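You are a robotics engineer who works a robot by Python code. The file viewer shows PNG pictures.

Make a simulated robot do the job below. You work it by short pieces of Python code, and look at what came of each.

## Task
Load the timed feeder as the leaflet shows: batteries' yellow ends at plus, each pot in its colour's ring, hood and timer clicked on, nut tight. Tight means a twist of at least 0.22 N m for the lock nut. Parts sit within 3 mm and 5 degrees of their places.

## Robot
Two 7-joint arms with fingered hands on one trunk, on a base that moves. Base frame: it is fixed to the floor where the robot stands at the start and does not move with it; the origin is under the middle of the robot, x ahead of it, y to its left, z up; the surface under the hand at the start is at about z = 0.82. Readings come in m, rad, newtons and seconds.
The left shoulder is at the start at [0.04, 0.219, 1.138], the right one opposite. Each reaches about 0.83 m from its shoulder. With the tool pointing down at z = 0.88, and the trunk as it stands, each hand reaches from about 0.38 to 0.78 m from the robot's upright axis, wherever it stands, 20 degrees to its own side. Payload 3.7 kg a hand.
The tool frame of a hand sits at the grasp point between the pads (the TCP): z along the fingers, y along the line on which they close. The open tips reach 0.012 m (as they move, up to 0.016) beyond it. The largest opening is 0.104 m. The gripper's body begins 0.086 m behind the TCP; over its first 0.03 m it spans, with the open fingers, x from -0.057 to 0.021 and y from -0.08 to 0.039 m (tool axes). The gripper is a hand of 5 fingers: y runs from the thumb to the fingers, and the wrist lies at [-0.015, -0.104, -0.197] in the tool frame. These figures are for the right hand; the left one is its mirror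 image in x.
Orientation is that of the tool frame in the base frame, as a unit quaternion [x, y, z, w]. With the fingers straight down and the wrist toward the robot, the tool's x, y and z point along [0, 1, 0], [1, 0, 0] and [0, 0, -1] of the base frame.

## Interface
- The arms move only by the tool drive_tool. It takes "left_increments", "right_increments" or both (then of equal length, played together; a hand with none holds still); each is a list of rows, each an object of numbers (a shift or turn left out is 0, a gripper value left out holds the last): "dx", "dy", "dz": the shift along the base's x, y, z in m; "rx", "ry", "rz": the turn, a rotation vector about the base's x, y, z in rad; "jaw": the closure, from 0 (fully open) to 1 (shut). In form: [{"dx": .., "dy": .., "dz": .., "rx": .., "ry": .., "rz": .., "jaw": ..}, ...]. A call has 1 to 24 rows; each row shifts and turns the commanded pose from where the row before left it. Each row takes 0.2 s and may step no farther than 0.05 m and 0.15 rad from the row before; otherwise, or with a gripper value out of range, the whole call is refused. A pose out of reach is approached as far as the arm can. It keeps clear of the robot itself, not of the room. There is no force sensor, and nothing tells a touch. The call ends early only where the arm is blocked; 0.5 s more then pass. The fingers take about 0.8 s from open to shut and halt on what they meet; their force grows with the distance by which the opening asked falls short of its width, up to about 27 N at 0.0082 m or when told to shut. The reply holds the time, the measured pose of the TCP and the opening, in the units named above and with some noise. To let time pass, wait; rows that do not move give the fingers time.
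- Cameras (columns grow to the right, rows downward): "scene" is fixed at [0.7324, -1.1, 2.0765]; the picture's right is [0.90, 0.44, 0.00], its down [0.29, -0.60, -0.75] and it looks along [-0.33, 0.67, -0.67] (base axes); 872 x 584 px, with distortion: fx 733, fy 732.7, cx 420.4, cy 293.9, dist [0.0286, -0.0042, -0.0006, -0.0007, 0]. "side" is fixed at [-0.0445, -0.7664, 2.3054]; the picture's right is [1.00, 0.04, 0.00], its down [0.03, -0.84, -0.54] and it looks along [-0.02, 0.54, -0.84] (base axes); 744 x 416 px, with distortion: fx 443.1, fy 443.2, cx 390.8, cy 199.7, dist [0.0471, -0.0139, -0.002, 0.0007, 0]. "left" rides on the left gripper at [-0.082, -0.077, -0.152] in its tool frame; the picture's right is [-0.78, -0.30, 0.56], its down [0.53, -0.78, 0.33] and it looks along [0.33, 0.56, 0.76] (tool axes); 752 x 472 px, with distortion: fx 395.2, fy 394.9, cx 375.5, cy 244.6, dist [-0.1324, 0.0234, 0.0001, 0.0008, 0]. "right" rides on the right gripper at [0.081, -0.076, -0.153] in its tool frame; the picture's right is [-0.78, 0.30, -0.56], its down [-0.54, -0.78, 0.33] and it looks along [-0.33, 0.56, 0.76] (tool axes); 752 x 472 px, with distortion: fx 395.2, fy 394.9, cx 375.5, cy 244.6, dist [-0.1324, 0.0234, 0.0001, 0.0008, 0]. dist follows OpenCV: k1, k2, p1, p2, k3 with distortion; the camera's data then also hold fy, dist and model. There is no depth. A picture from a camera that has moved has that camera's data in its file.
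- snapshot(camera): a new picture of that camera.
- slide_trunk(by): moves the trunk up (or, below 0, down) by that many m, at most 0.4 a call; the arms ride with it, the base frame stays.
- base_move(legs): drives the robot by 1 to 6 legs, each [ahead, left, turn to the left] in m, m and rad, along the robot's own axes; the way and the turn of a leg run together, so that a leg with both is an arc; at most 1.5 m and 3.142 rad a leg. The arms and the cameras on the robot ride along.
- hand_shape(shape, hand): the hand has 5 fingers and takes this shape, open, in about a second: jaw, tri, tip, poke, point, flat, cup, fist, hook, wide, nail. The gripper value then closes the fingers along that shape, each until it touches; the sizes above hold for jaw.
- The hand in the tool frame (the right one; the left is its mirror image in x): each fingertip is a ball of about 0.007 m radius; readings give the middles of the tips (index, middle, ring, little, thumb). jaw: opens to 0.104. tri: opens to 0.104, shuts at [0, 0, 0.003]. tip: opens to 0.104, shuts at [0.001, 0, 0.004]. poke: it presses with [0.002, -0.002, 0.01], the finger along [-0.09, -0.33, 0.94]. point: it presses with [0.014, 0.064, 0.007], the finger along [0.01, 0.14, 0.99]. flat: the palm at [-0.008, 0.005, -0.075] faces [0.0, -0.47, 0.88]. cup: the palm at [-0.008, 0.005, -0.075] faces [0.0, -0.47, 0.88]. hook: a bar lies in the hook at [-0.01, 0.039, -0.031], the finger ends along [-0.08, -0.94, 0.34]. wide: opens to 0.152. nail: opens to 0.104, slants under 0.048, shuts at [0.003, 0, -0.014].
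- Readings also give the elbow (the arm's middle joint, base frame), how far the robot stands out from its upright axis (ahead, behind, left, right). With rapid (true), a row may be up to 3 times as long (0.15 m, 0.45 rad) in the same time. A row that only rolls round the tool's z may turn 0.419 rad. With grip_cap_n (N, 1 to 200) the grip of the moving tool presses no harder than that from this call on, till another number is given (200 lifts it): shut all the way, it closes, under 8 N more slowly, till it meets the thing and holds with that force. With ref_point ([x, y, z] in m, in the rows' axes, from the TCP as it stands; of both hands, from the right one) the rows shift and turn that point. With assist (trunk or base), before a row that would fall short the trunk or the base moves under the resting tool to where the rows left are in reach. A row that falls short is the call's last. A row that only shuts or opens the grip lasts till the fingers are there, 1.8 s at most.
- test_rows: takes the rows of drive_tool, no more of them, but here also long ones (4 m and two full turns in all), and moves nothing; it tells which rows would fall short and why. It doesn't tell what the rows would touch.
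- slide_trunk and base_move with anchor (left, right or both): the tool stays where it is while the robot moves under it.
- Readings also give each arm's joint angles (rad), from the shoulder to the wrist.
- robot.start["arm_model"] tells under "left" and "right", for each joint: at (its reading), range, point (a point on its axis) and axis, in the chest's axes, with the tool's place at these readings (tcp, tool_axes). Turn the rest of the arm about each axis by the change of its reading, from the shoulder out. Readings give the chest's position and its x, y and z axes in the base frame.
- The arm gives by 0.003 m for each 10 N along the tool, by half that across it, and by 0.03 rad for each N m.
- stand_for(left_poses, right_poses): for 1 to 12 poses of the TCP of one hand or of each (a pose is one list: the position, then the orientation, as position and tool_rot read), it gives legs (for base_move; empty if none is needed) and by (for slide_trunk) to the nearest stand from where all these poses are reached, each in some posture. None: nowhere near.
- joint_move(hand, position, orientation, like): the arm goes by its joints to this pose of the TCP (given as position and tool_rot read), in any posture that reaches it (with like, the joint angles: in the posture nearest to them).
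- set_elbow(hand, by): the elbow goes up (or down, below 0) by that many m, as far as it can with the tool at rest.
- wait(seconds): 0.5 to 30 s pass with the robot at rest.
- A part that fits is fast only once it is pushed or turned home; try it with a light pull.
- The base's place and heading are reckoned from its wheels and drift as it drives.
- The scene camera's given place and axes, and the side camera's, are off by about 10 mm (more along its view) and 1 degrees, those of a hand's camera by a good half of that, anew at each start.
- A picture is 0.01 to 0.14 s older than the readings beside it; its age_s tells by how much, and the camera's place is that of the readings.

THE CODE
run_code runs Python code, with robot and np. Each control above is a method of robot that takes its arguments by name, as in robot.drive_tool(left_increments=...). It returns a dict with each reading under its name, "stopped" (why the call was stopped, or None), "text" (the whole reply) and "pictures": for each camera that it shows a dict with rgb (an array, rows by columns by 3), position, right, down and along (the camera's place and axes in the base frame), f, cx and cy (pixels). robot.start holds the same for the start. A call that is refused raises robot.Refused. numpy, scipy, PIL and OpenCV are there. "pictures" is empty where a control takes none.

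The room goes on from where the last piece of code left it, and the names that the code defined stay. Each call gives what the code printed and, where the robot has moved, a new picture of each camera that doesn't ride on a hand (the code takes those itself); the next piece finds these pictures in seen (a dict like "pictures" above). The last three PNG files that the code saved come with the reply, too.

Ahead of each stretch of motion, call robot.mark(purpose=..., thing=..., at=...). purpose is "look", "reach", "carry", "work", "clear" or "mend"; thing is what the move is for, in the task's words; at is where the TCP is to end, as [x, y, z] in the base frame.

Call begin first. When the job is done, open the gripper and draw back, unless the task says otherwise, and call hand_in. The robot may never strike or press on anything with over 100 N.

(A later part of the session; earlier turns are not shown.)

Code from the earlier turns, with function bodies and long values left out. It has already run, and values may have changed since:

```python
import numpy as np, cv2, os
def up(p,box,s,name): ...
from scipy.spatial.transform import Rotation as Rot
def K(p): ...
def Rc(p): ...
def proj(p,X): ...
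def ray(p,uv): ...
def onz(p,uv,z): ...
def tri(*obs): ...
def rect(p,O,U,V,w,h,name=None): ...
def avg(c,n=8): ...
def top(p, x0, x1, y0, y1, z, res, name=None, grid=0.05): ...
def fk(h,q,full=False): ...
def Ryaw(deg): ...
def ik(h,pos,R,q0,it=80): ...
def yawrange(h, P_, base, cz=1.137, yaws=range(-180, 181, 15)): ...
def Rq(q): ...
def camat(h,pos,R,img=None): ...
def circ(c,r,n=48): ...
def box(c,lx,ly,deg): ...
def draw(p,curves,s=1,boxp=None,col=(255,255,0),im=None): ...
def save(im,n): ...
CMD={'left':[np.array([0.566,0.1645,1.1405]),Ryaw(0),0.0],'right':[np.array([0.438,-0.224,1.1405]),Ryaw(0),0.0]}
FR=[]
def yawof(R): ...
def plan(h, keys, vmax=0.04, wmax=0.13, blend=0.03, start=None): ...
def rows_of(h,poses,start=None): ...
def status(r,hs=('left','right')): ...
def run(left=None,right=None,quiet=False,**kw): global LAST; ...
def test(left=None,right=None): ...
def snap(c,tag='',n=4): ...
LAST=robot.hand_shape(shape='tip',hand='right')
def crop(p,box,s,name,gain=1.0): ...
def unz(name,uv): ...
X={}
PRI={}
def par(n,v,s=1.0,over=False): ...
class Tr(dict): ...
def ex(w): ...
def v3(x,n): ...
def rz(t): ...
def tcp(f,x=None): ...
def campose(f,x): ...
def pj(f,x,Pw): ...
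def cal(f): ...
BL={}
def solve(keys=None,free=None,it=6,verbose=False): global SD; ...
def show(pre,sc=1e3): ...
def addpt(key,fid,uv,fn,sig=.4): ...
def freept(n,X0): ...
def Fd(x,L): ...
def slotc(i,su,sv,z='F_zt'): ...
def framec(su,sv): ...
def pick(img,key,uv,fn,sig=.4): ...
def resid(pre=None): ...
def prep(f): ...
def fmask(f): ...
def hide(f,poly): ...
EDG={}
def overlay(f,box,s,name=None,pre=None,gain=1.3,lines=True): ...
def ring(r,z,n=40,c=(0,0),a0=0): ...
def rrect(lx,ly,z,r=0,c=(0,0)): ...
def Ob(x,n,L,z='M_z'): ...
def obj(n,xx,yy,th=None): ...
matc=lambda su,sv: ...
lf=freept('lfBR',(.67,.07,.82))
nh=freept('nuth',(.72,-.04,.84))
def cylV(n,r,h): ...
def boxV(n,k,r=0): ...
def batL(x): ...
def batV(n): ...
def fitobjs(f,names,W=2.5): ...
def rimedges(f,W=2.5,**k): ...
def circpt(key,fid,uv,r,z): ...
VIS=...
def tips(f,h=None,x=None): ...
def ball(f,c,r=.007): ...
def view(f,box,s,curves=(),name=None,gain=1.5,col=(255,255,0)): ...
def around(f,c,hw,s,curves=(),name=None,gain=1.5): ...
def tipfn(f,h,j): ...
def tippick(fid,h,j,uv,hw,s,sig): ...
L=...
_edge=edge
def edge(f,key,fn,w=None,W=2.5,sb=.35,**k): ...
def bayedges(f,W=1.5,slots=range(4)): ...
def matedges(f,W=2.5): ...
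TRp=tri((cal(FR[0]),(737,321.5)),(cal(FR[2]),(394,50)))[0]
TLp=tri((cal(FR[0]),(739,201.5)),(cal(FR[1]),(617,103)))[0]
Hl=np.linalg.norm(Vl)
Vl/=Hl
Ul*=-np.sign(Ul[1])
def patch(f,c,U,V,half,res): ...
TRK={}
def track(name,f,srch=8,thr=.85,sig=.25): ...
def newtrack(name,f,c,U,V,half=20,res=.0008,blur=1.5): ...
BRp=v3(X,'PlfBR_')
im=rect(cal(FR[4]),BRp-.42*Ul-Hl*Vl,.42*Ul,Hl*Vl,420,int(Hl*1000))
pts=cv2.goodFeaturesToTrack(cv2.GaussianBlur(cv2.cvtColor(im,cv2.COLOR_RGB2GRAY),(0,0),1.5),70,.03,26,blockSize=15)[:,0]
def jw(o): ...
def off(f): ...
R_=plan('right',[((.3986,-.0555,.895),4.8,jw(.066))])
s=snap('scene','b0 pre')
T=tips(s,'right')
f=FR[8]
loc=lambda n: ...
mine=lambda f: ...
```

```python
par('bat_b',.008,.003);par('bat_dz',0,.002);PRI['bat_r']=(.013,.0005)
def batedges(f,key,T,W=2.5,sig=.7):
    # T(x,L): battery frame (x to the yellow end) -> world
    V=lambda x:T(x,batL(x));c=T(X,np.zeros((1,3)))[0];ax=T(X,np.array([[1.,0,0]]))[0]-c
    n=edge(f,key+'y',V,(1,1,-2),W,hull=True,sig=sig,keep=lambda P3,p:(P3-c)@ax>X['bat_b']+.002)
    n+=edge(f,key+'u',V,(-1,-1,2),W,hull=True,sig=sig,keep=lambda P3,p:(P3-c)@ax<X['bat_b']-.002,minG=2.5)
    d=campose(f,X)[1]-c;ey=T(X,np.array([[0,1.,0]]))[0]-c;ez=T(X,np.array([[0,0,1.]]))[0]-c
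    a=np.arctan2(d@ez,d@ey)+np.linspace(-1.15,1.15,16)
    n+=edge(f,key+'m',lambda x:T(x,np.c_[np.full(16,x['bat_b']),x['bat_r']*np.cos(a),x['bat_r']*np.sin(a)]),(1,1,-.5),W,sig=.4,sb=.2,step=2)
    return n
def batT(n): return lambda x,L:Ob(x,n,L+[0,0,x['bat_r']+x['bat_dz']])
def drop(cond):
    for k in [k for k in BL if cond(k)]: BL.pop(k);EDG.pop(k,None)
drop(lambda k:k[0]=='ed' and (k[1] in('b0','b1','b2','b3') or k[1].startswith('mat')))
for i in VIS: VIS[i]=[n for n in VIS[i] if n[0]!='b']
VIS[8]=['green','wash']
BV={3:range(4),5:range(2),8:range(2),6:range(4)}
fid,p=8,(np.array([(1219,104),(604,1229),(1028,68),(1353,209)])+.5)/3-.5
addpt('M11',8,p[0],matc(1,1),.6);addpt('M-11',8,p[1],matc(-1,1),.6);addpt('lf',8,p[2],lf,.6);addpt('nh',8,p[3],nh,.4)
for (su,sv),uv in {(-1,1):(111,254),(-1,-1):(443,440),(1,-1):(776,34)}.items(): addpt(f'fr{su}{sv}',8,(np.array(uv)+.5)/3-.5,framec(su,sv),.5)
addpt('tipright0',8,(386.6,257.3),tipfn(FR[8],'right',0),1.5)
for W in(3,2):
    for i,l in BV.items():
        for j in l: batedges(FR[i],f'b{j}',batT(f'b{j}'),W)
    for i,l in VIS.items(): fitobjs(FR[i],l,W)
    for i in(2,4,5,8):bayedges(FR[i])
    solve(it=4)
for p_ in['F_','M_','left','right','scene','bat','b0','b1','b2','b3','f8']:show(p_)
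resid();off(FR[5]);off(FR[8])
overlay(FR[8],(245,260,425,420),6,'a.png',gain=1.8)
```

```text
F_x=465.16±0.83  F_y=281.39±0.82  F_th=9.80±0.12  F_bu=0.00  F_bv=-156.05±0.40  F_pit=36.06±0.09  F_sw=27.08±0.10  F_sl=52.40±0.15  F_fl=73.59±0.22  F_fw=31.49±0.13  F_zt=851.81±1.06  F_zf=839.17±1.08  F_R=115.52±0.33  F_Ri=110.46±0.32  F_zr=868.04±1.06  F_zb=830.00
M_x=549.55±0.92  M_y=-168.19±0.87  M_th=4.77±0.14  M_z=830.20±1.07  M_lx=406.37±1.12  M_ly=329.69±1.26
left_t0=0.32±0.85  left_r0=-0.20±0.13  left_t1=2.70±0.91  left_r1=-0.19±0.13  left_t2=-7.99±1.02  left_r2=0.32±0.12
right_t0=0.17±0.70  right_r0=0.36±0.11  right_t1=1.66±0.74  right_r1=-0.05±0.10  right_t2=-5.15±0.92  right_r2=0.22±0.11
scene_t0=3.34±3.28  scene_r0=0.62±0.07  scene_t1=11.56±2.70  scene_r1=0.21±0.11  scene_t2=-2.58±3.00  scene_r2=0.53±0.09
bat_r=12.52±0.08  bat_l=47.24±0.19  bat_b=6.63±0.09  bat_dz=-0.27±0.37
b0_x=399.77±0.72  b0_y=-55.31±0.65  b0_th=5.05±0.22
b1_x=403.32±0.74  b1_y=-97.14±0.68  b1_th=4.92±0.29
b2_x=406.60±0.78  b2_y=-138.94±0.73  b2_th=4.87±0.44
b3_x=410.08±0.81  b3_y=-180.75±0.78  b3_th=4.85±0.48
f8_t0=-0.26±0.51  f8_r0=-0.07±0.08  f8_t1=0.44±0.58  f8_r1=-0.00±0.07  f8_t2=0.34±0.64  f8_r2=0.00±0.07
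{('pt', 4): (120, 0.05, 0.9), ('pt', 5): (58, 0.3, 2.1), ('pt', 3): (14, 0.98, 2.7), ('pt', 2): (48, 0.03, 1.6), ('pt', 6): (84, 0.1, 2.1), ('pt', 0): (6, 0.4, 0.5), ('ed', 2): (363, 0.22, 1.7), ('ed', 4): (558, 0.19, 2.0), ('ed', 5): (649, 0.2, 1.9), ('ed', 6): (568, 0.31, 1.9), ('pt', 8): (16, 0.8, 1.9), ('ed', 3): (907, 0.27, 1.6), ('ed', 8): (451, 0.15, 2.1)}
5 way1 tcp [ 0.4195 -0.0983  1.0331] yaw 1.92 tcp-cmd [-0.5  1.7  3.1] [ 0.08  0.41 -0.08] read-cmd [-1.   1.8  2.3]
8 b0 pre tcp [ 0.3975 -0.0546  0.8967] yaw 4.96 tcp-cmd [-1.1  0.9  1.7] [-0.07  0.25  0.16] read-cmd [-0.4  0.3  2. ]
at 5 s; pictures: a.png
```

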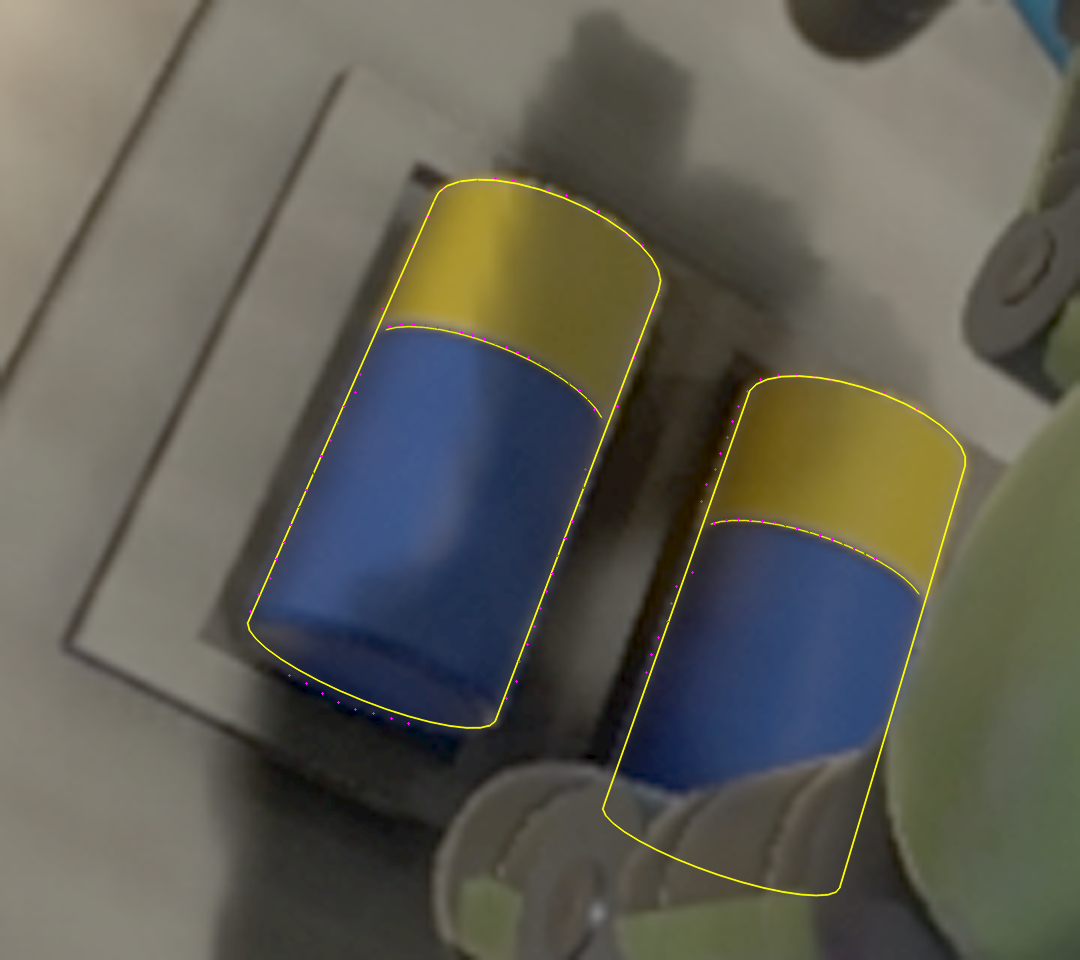

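```python
def grip(h,jaw=1.0,cap=None,quiet=False):
    global LAST
    kw={} if cap is None else {'grip_cap_n':cap}
    r=robot.drive_tool(**{h+'_increments':[{'jaw':float(jaw)}]},**kw);LAST=r;CMD[h][2]=float(jaw)
    if not quiet: status(r,[h]);print('tips',r[h+'_fingertips'][0],r[h+'_fingertips'][1],r[h+'_fingertips'][4])
    return r
run(right=plan('right',[((.4025,-.0561,.8518),4.85,None,.018)]))
f0=snap('right','b0 open')
grip('right',1,12)
f=snap('right','b0 grip');s=snap('scene','b0 grip')
T=tips(f)
a=view(f0,(260,230,440,430),4,[],gain=1.9);b=view(f,(260,230,440,430),4,[ball(f,T[0]),ball(f,T[4])],gain=1.9);save(np.hstack([a,b]),'a.png')
T=tips(s,'right');around(s,T[0],45,11,[ball(s,T[0]),ball(s,T[4])],'b.png',1.9);print(T[[0,4]])
```

```text
t 6.4 rows 5
right pos [ 0.4008 -0.0566  0.8524] err mm [-1.7 -0.5  0.6] rot err deg [-0.09  0.24  0.09] open 0.0697 q [1.271, 0.572, -1.593, 2.234, 0.613, -1.583, 1.571]
right pos [ 0.4007 -0.0563  0.8527] err mm [-1.8 -0.2  0.9] rot err deg [-0.01  0.16  0.09] open 0.043 q [1.271, 0.572, -1.593, 2.236, 0.611, -1.585, 1.571]
tips [0.0001, 0.0268, 0.0038] [-0.008, -0.004, -0.0518] [-0.0004, -0.0317, 0.003]
[[ 0.4274 -0.0539  0.8488]
 [ 0.3691 -0.0594  0.8498]]
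at 8 s; pictures: scene, side, a.png, b.png
```

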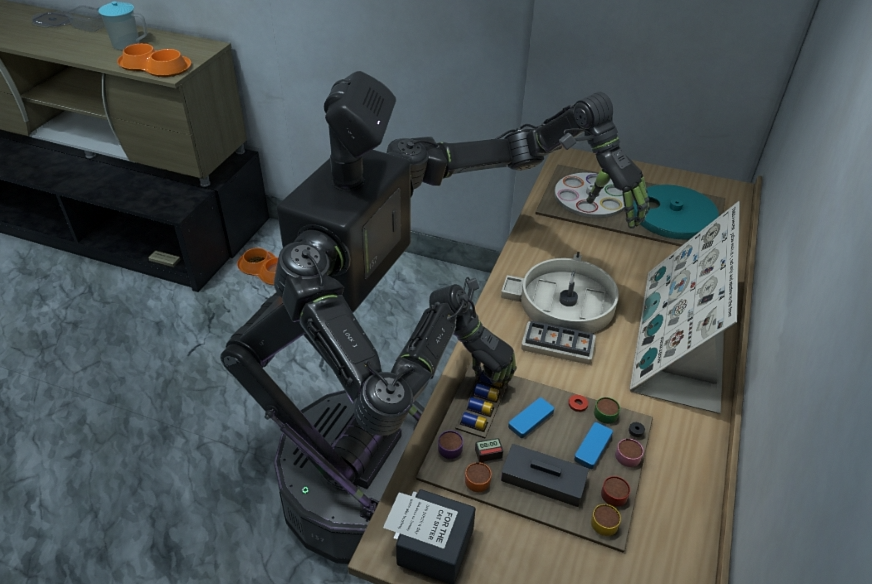

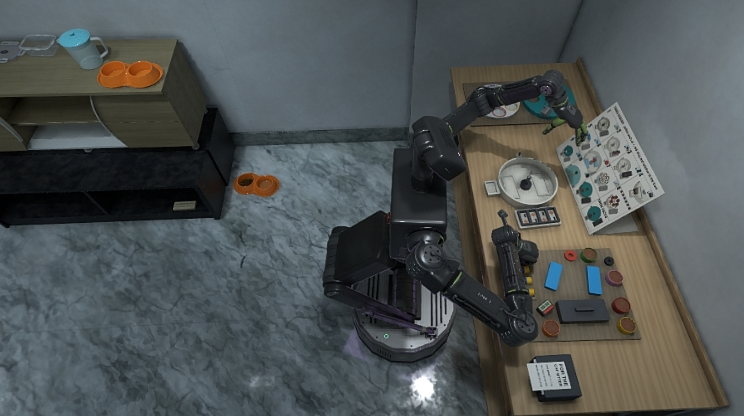

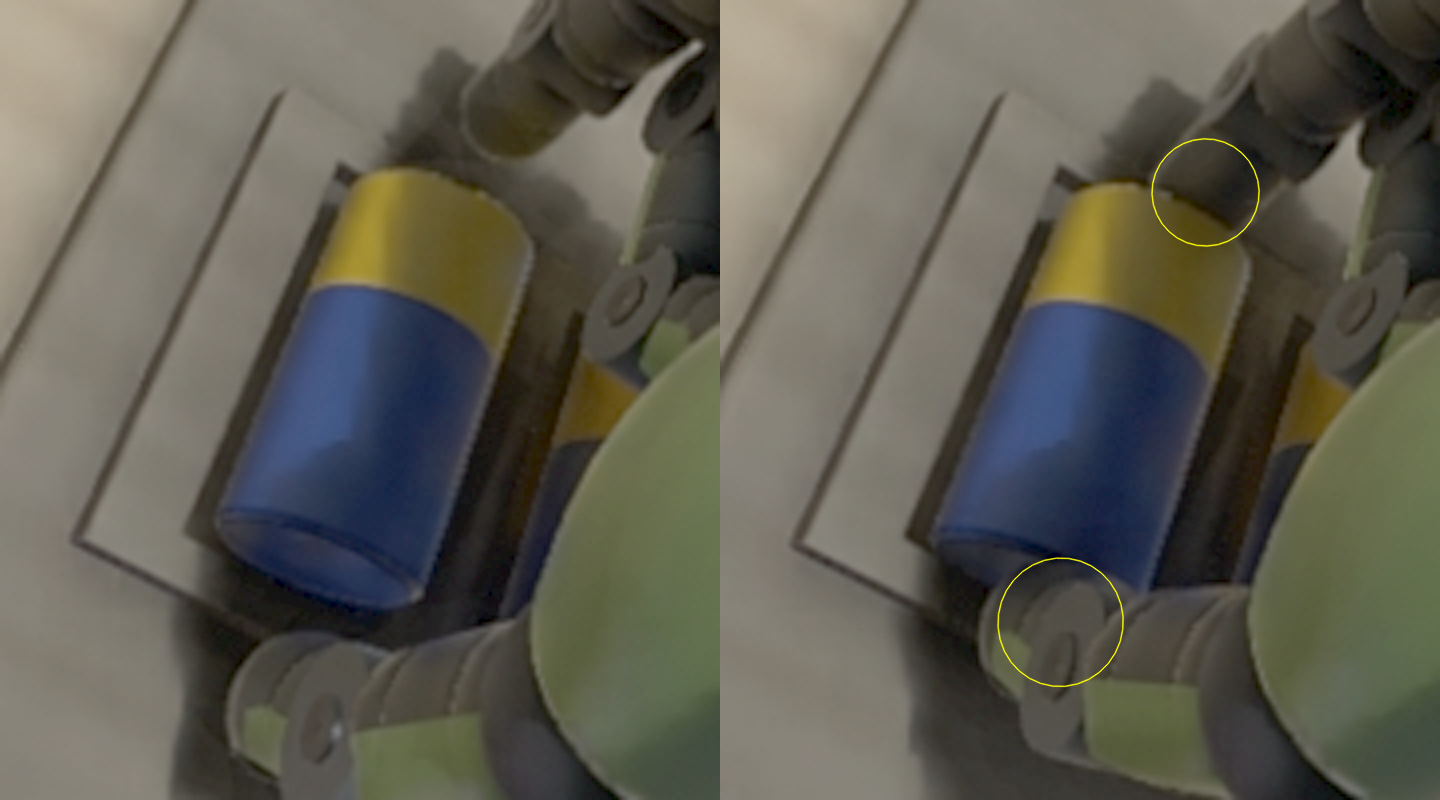

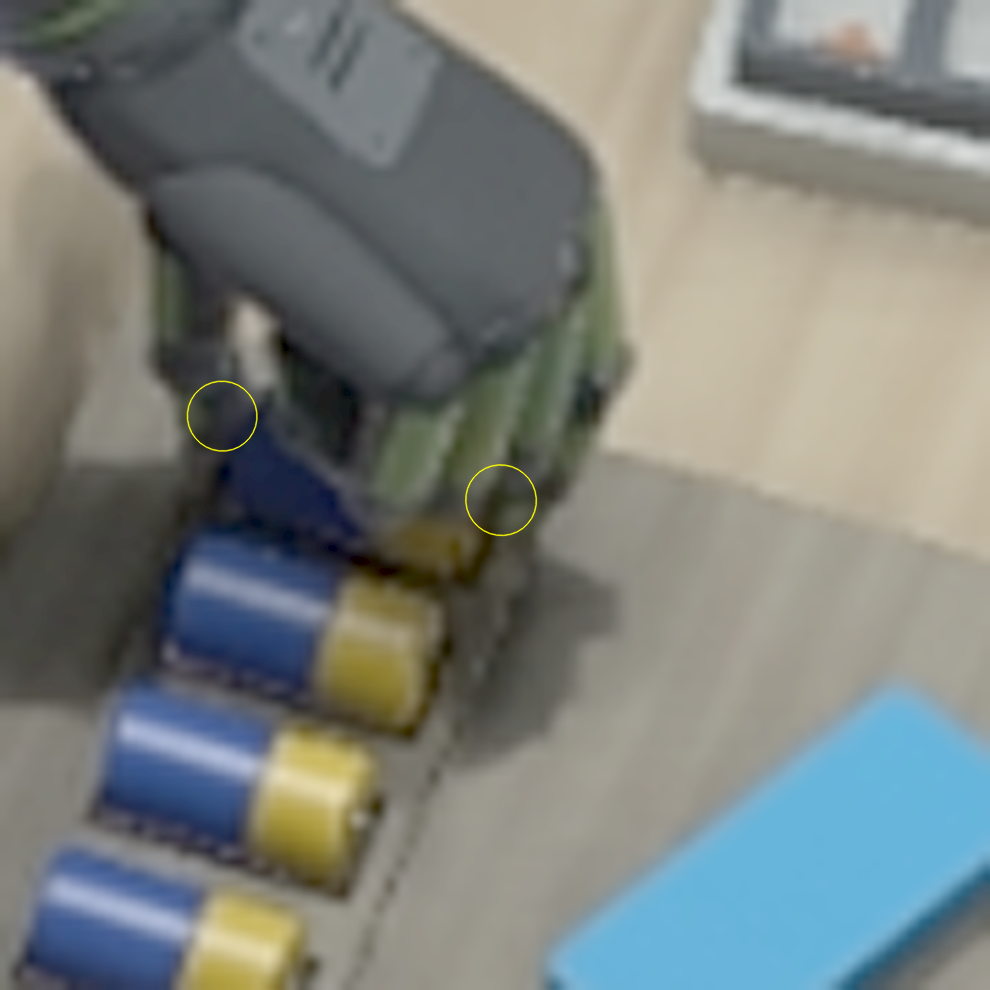

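```python
def regis(f,fn,Ws=(4,2.5,1.5)):
    for W in Ws:
        fn(f,W);solve(mine(f),lambda n:n.startswith(f"f{f['id']}_"),4)
    return off(f)
def slotpos(i): return Fd(X,[(i-1.5)*X['F_pit'],X['F_bv'],X['F_zf']+X['bat_r']])[0]
print([slotpos(i) for i in range(4)])
c=slotpos(3);FY=np.degrees(X['F_th'])
tp=np.r_[c[:2]+.0015*np.array([np.cos(np.radians(FY+90)),np.sin(np.radians(FY+90))]),.881]
R_=plan('right',[((.4025,-.0561,.895),None,None,.025),(tp+[0,0,.02],FY+90,None),(tp,None,None,.015)])
test(right=R_+plan('right',[(tp-[0,0,.02],None,None)],start=R_[-1]))
print(ik('right',tp-[0,0,1.137+.02],Ryaw(FY+90),LAST['right_joint angles']))
```

```text
[array([0.4384, 0.1184, 0.8517]), array([0.474 , 0.1246, 0.8517]), array([0.5095, 0.1307, 0.8517]), array([0.545 , 0.1368, 0.8517])]
21 rows: every row is in reach
right fingertips at the last pose, as now bent (base frame): [[0.54, 0.165, 0.859], [0.554, 0.136, 0.915], [0.57, 0.136, 0.923], [0.581, 0.138, 0.929], [0.55, 0.107, 0.86]]
(array([ 1.4   , -0.2205, -1.4772,  0.4587,  1.9812, -1.1982, -1.2048]), np.float64(3.053283576643706e-05))
at 8 s; pictures: scene, side
```

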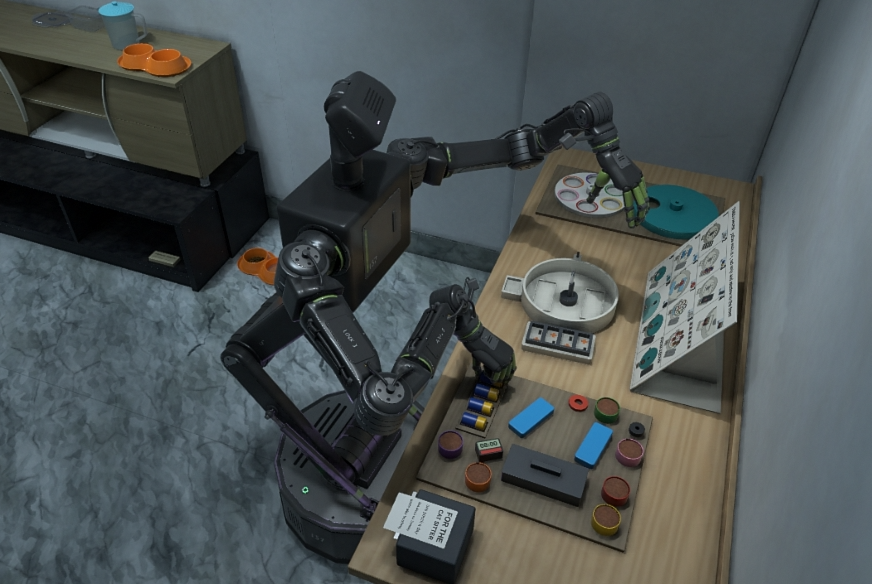

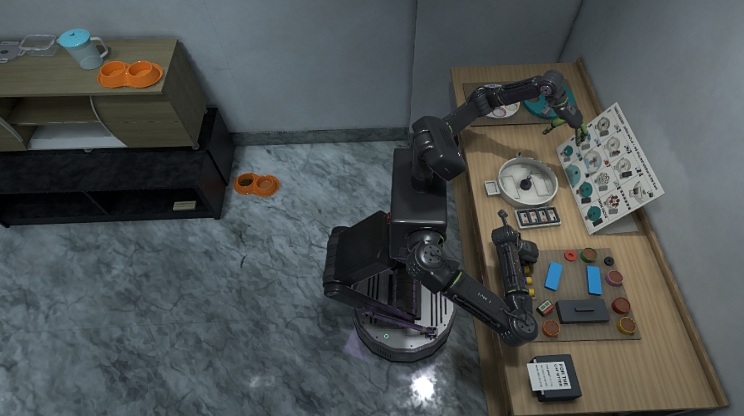

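```python
robot.mark(purpose='carry',thing='first battery',at=[float(tp[0]),float(tp[1]),0.863])
run(right=R_)
f=snap('right','b0 over');l=snap('left','b0 over');s=snap('scene','b0 over');print(LAST['right_fingertips'])
def slotcurves(): return [np.vstack([slotc(i,*c)(X) for c in[(1,1),(-1,1),(-1,-1),(1,-1),(1,1)]]) for i in range(4)]
view(f,(0,0,752,472),2,slotcurves(),'a.png')
view(l,(500,150,752,350),5,slotcurves(),'b.png')
```

```text
t 13.1 rows 18
right pos [0.5438 0.1407 0.8835] err mm [-1.   2.4  2.5] rot err deg [-0.13  0.22 -0.16] open 0.0423 q [1.393, -0.168, -1.346, 0.597, 1.826, -1.234, -1.096]
[[-0.0007, 0.0254, 0.0043], [-0.008, -0.0029, -0.0586], [-0.0251, -0.0051, -0.0661], [-0.0369, -0.0048, -0.0709], [-0.0004, -0.0317, 0.003]]
at 13 s; pictures: scene, side, a.png, b.png
```

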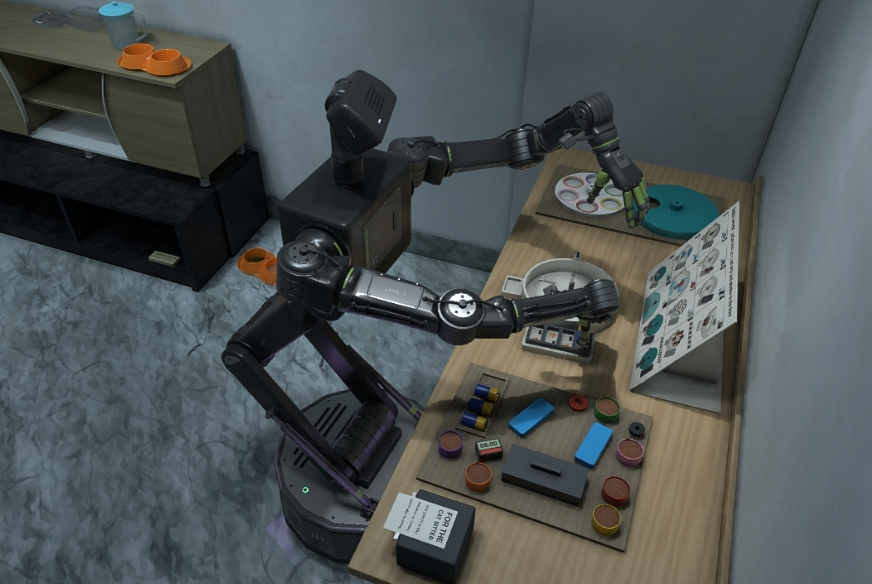

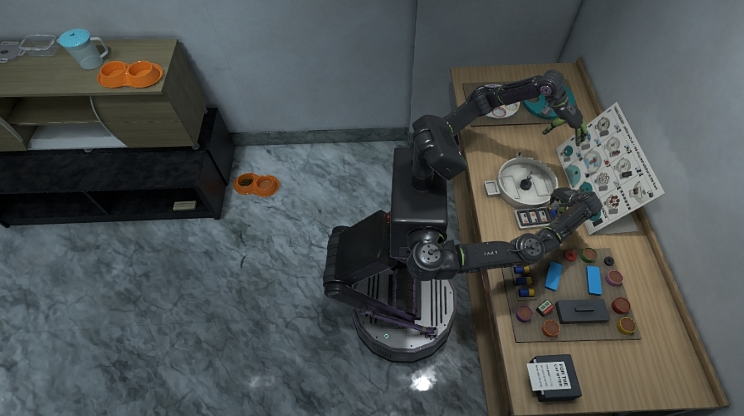

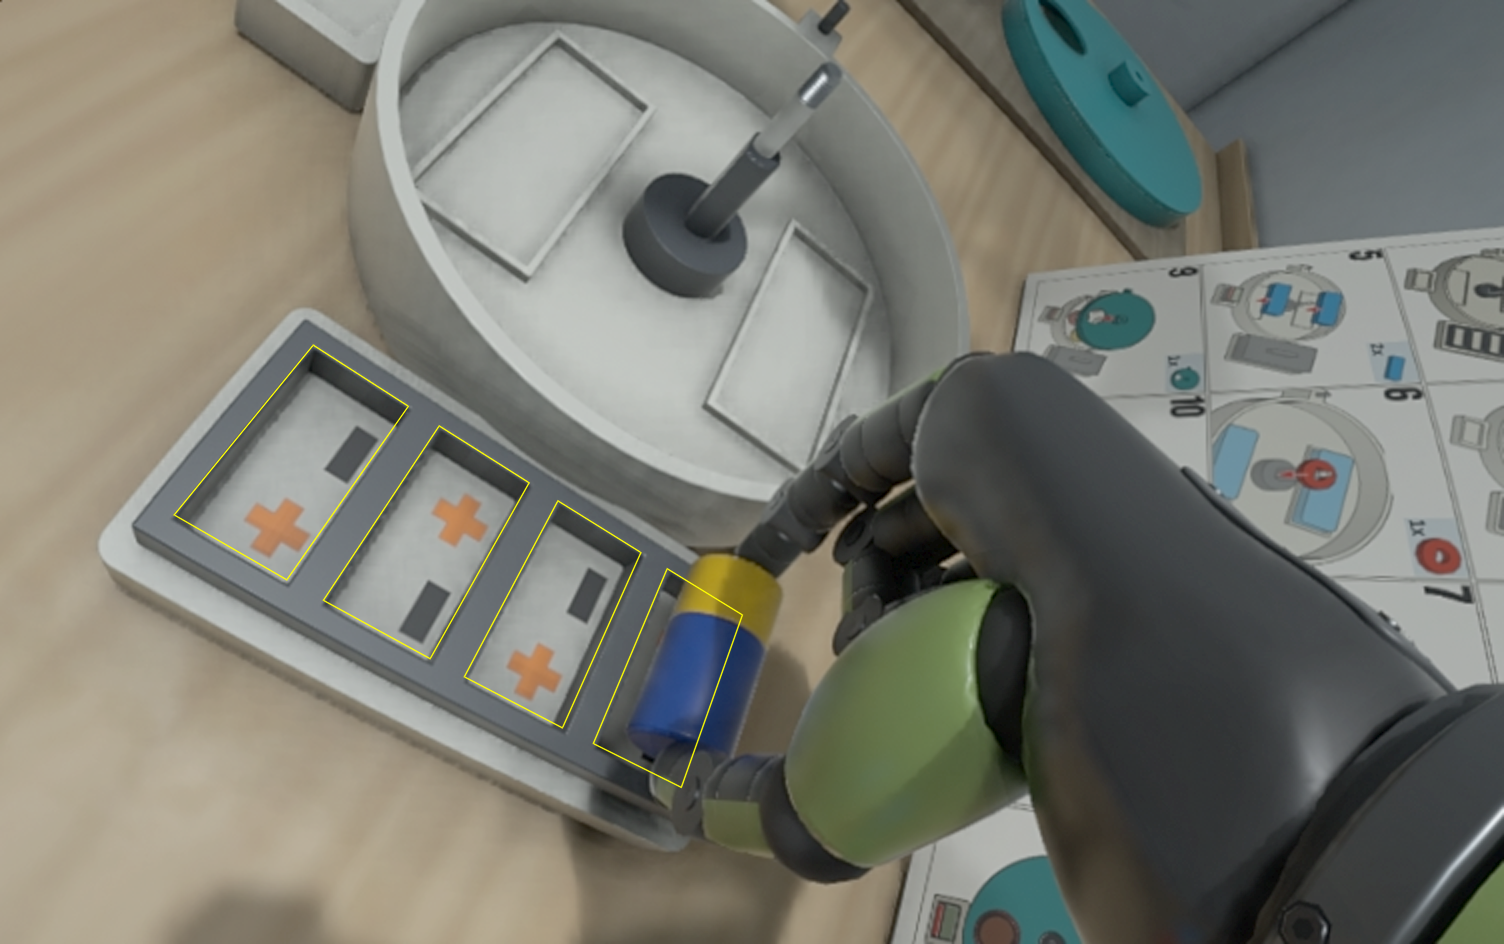

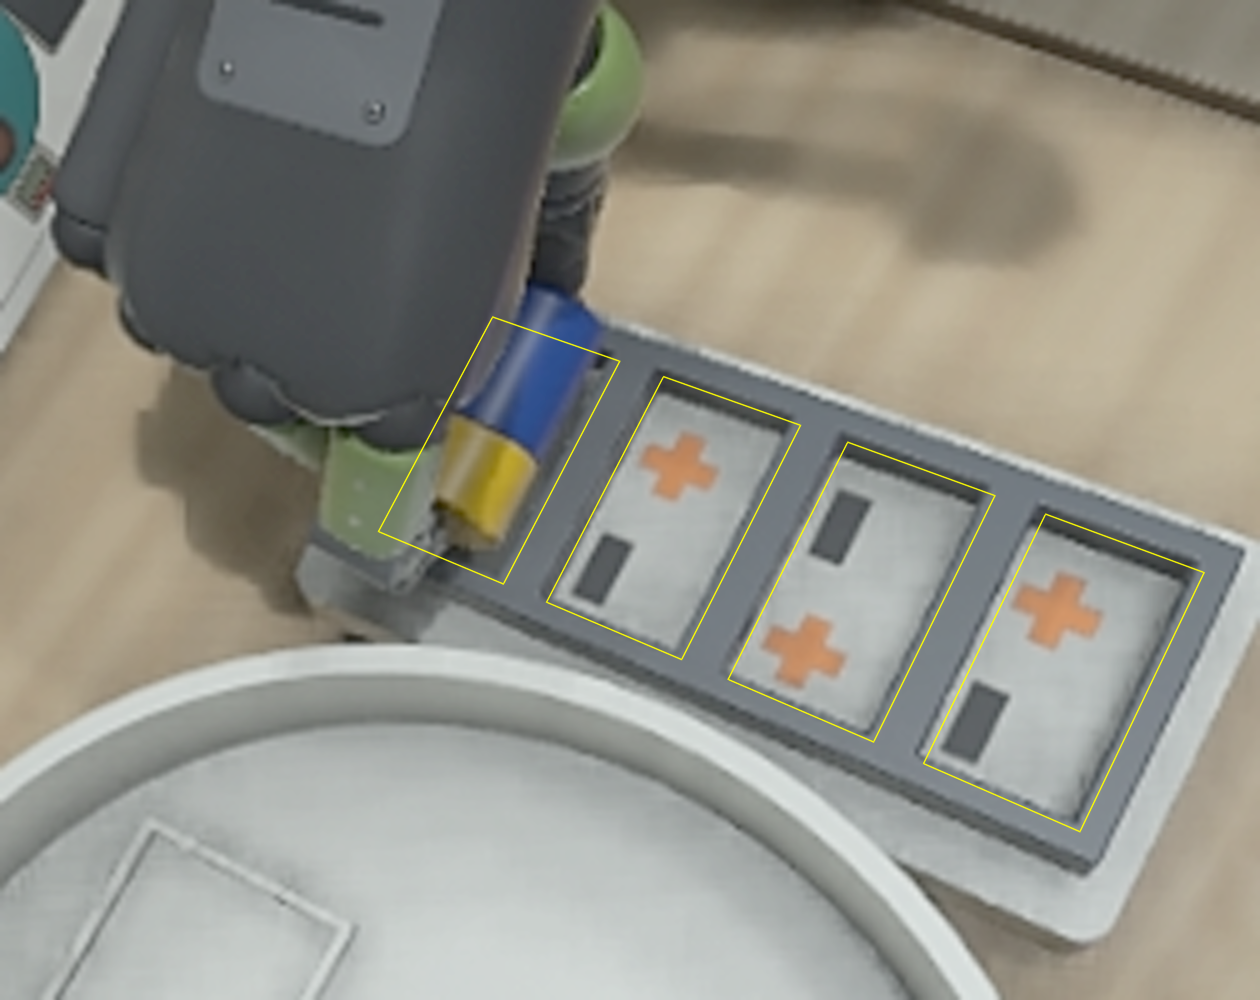

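```python
print([(g['id'],g['cam'],g['tag']) for g in FR[8:]])
hide(f,[(310,370),(310,430),(400,450),(400,370)])
hide(l,[(500,150),(635,150),(612,205),(586,228),(588,250),(580,272),(555,270),(500,215)])
for k in TRK: track(k,f,10)
regis(f,lambda f,W:(bayedges(f,W,range(3)),rimedges(f,min(W,2.5))))
regis(l,lambda f,W:(bayedges(f,W,range(3)),rimedges(f,min(W,2.5))))
solve(it=3)
for p_ in['F_','M_','left','right']:show(p_)
off(f)
def pose6(n,c,R,st=.003,sr=.05):
    for i in range(3): par(f'{n}_p{i}',c[i],st,True);par(f'{n}_r{i}',0,sr,True)
    return lambda x,L:np.atleast_2d(L)@(ex(v3(x,n+'_r'))@R).T+v3(x,n+'_p')
def heldbat(n,f,others,sgn,slot):
    pt,Rt=tcp(f);Rb=np.c_[sgn*Rt[:,1],np.cross(-Rt[:,2],sgn*Rt[:,1]),-Rt[:,2]]
    T=pose6(n,pt+Rt@[0,-.003-sgn*.0005,.0105],Rb)
    for W in(4,2.5,1.5):
        for g in[f]+others: batedges(g,n,T,W)
        solve([k for k in BL if k[1].startswith(n)],lambda k:k.startswith(n),4)
    c=v3(X,n+'_p');ax=T(X,[1,0,0])[0]-c;Rf=rz(X['F_th'])
    print('in tool',Rt.T@(c-pt)*1e3,'axis in feeder',Rf.T@ax,'centre-slot (u,v,z) mm',Rf.T@(c-slotpos(slot))*1e3);show(n)
    return T
T=heldbat('Ha',f,[l],1,3)
a=overlay(f,(290,250,420,420),5,pre='Ha');b=overlay(l,(570,190,635,275),10,pre='Ha');save(np.hstack([a,b]),'a.png')
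resid()
```

```text
[(8, 'right', 'b0 pre'), (9, 'scene', 'b0 pre'), (10, 'right', 'b0 open'), (11, 'right', 'b0 grip'), (12, 'scene', 'b0 grip'), (13, 'right', 'b0 over'), (14, 'left', 'b0 over'), (15, 'scene', 'b0 over')]
13 b0 over tcp [0.5432 0.1403 0.8824] yaw 99.64 tcp-cmd [-1.6  2.   1.4] [ 0.03  0.14 -0.16] read-cmd [-1.   2.4  2.5]
14 b0 over tcp [0.5196 0.2937 1.1117] yaw -22.29 tcp-cmd [-0.4  3.7  1.7] [-0.13 -0.   -0.29] read-cmd [0. 3. 3.]
F_x=465.59±0.63  F_y=280.98±0.67  F_th=9.79±0.11  F_bu=0.00  F_bv=-155.99±0.36  F_pit=36.05±0.08  F_sw=27.08±0.09  F_sl=52.33±0.13  F_fl=73.53±0.20  F_fw=31.45±0.13  F_zt=852.28±0.98  F_zf=839.56±1.00  F_R=115.91±0.28  F_Ri=110.07±0.27  F_zr=868.21±0.97  F_zb=830.00
M_x=549.92±0.83  M_y=-168.27±0.81  M_th=4.77±0.13  M_z=830.75±1.00  M_lx=405.85±1.04  M_ly=329.38±1.20
left_t0=0.65±0.81  left_r0=-0.21±0.12  left_t1=3.15±0.81  left_r1=-0.31±0.12  left_t2=-7.81±0.96  left_r2=0.26±0.11
right_t0=0.33±0.58  right_r0=0.32±0.09  right_t1=1.80±0.57  right_r1=-0.12±0.08  right_t2=-4.73±0.86  right_r2=0.19±0.10
13 b0 over tcp [0.5437 0.1397 0.8828] yaw 99.65 tcp-cmd [-1.1  1.4  1.8] [-0.06  0.14 -0.15] read-cmd [-1.   2.4  2.5]
in tool [ 0.5371 -2.5133 11.5563] axis in feeder [-0.0037  0.9999 -0.0105] centre-slot (u,v,z) mm [-1.7251  1.0065 19.2183]
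Ha_p0=543.54±0.11  Ha_r0=-0.61±0.81  Ha_p1=137.16±0.17  Ha_r1=0.19±2.59  Ha_p2=871.28±0.26  Ha_r2=0.35±0.38
{('pt', 4): (120, 0.06, 0.9), ('pt', 5): (58, 0.29, 2.3), ('pt', 3): (14, 1.0, 2.9), ('pt', 2): (48, 0.03, 2.0), ('pt', 6): (84, 0.1, 2.1), ('pt', 0): (6, 0.34, 0.5), ('ed', 2): (363, 0.22, 1.7), ('ed', 4): (558, 0.22, 2.0), ('ed', 5): (649, 0.2, 2.0), ('ed', 6): (568, 0.31, 1.9), ('pt', 8): (16, 0.75, 2.3), ('ed', 3): (907, 0.27, 1.7), ('ed', 8): (451, 0.15, 2.0), ('ed', 13): (490, 0.16, 1.6), ('ed', 14): (321, 0.22, 1.4)}
at 13 s; pictures: a.png
```

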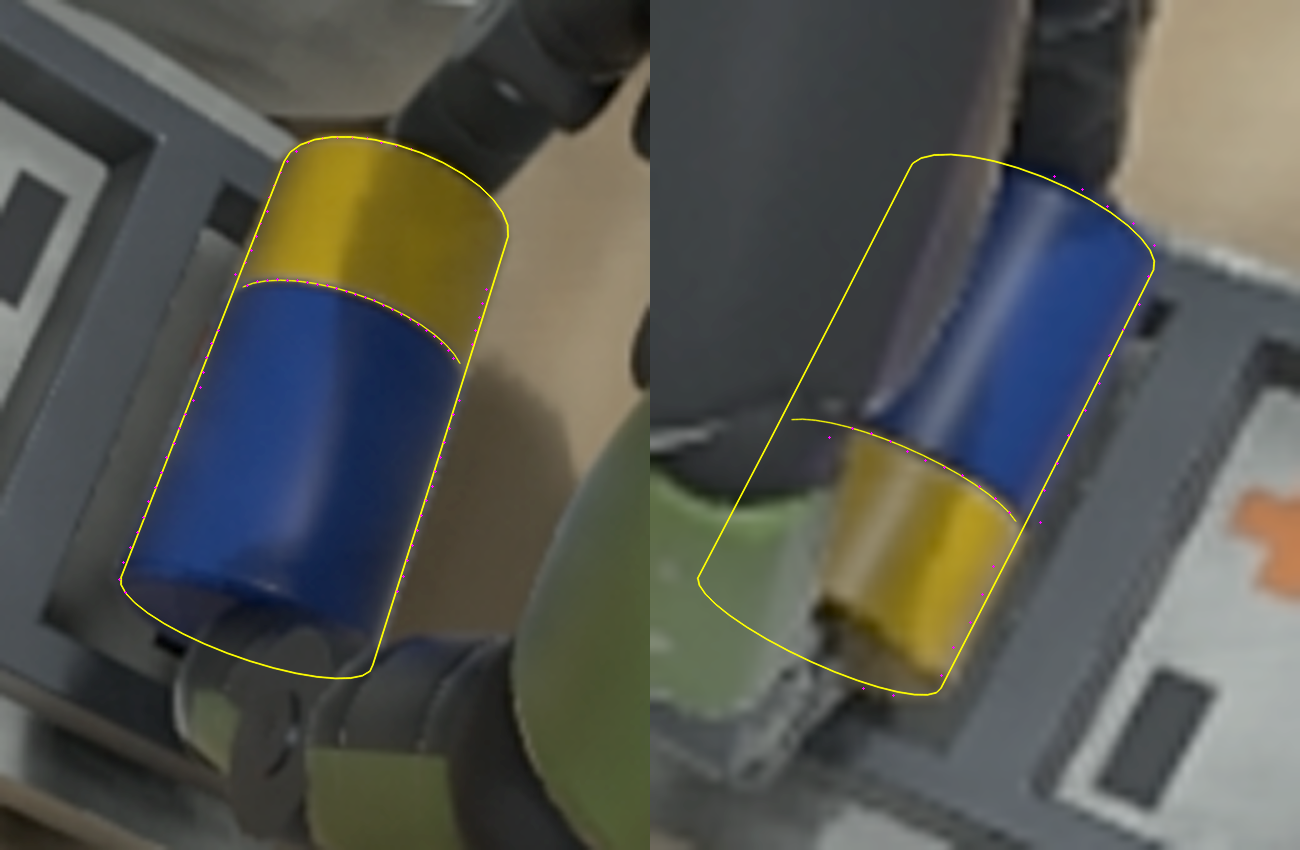

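```python
def fdir(u,v,z=0): return rz(X['F_th'])@np.array([u,v,z])*1e-3
p0=CMD['right'][0]
run(right=plan('right',[(p0+fdir(1.7,-1.5,-3),None,None,.005),(p0+fdir(1.7,-1.5,-18.5),None,None,.007)]))
f=snap('right','b0 seat');l=snap('left','b0 seat')
hide(f,[(310,370),(310,430),(400,450),(400,370)]);l['mask']=FR[14]['mask']
regis(f,lambda f,W:(bayedges(f,W,range(3)),rimedges(f,min(W,2.5))))
T=heldbat('Hb',f,[],1,3)
view(f,(230,230,430,430),5,slotcurves(),'a.png',1.8)
```

```text
t 14.4 rows 5
right pos [0.5459 0.1399 0.8665] err mm [-0.8  2.8  4. ] rot err deg [-0.02  0.23 -0.04] open 0.0423 q [1.368, -0.195, -1.339, 0.527, 1.82, -1.227, -1.152]
16 b0 seat tcp [0.5466 0.139  0.865 ] yaw 99.73 tcp-cmd [-0.1  1.9  2.5] [ 0.05  0.3  -0.07] read-cmd [-0.8  2.8  4. ]
in tool [ 0.4895 -2.3155 12.0887] axis in feeder [ 0.0139  0.9999 -0.0019] centre-slot (u,v,z) mm [ 1.0381 -0.0031  0.8384]
Hb_p0=546.44±0.52  Hb_r0=-0.18±0.90  Hb_p1=136.63±0.85  Hb_r1=-0.18±2.60  Hb_p2=852.90±1.39  Hb_r2=-0.73±0.42
at 14 s; pictures: scene, side, a.png
```

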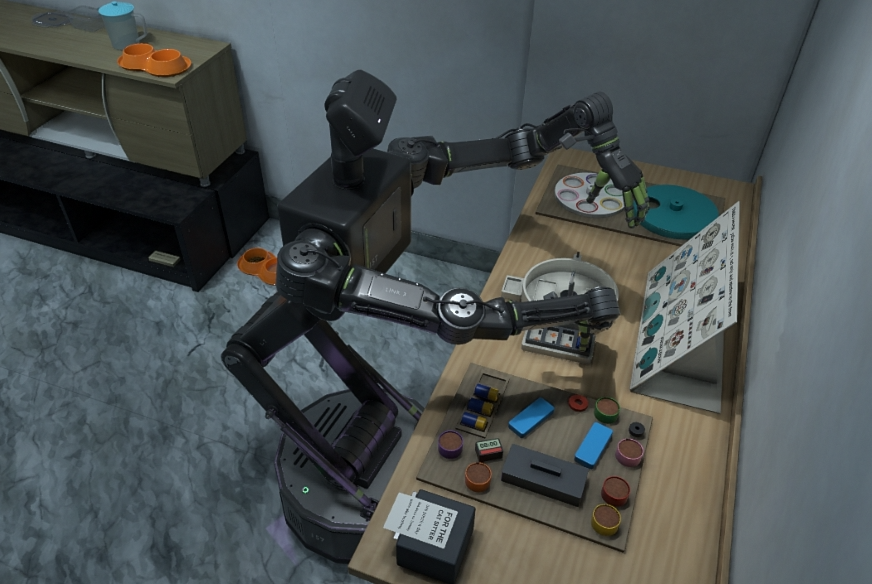

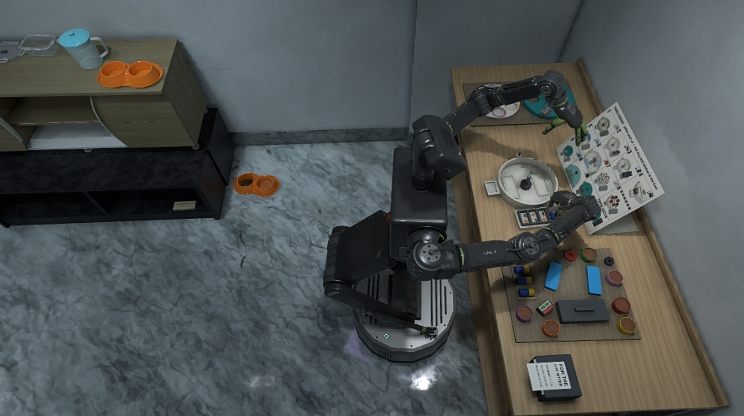

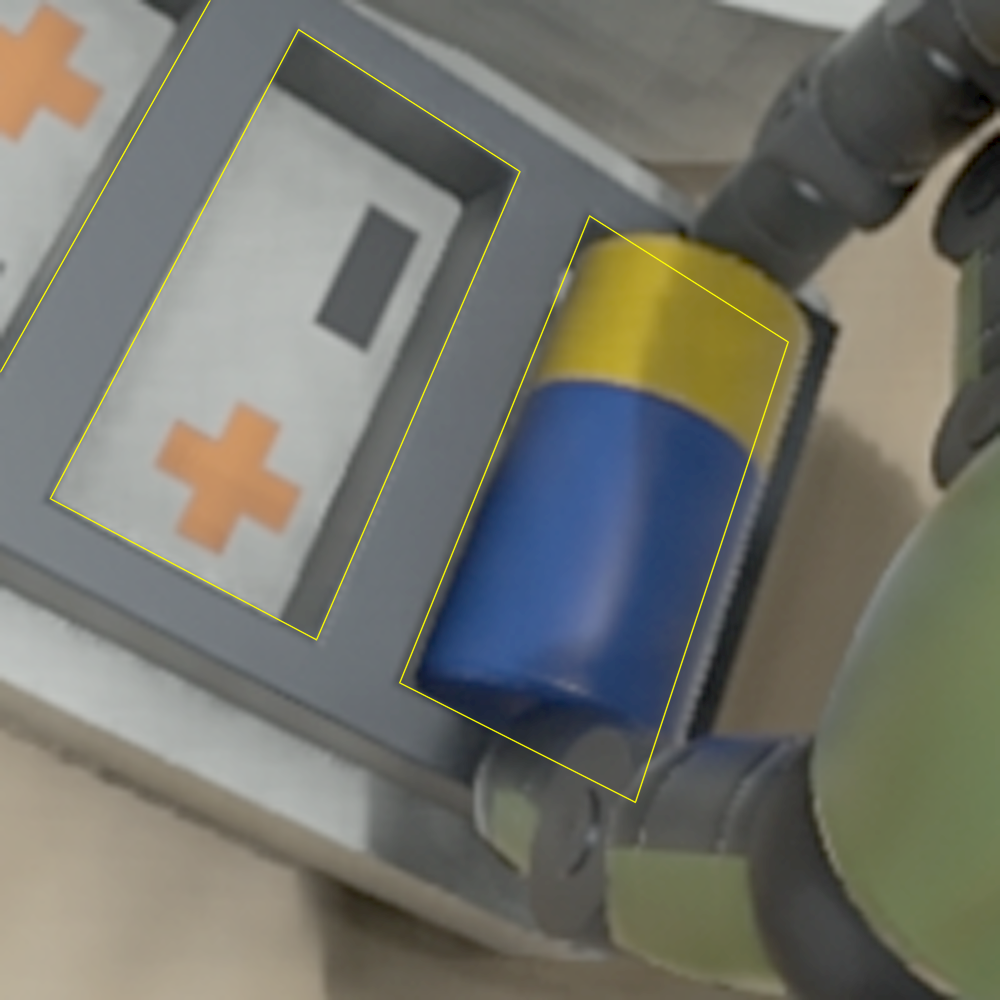

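```python
def batpick(j,yaw,z): 
    a=np.radians(4.85);c=np.array([X[f'b{j}_x'],X[f'b{j}_y']]);ty=np.array([np.cos(np.radians(yaw)),np.sin(np.radians(yaw))])
    return np.r_[c+.0005*np.array([np.cos(a),np.sin(a)])+.002*ty,z]
p0=CMD['right'][0];pre=batpick(1,184.85,.89)
st=[p0,CMD['right'][1],jw(.056)]
R_=plan('right',[(p0+[0,0,.04],None,None,.025),(pre+[0,0,.02],184.85,jw(.064)),(pre,None,None,.02)],start=st)
t=test(right=R_)
if 'every row' in t['text']:
    robot.mark(purpose='clear',thing='first battery',at=[float(v) for v in p0+[0,0,.04]])
    grip('right',jw(.056))
    g=snap('right','b0 released')
    robot.mark(purpose='reach',thing='second battery',at=[float(pre[0]),float(pre[1]),.853])
    run(right=R_)
    f=snap('right','b1 pre');print(LAST['right_fingertips'])
    view(f,(0,0,752,472),2,[batV(f'b{j}')(X) for j in(1,2,3)],'a.png');view(g,(230,230,430,430),4,slotcurves(),'b.png',1.8)
```

```text
16 rows: every row is in reach
right fingertips at the last pose, as now bent (base frame): [[0.376, -0.099, 0.887], [0.404, -0.088, 0.95], [0.405, -0.071, 0.957], [0.404, -0.06, 0.962], [0.434, -0.094, 0.888]]
right pos [0.5463 0.1395 0.8661] err mm [-0.4  2.4  3.6] rot err deg [-0.13  0.22 -0.04] open 0.0583 q [1.368, -0.195, -1.339, 0.527, 1.82, -1.225, -1.152]
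tips [-0.0009, 0.0351, 0.0037] [-0.0085, -0.0037, -0.0482] [-0.0001, -0.0372, 0.0031]
t 19.4 rows 16
right pos [ 0.4014 -0.0979  0.8916] err mm [-0.9 -0.6  1.6] rot err deg [-0.33  0.15 -0.07] open 0.0667 q [1.541, 0.377, -1.679, 1.431, 2.098, -1.817, -2.136]
[[-0.0004, 0.0395, 0.0037], [-0.0095, -0.0033, -0.0468], [-0.0252, -0.0073, -0.0552], [-0.0353, -0.008, -0.0612], [-0.0001, -0.04, 0.0033]]
at 19 s; pictures: scene, side, a.png, b.png
```

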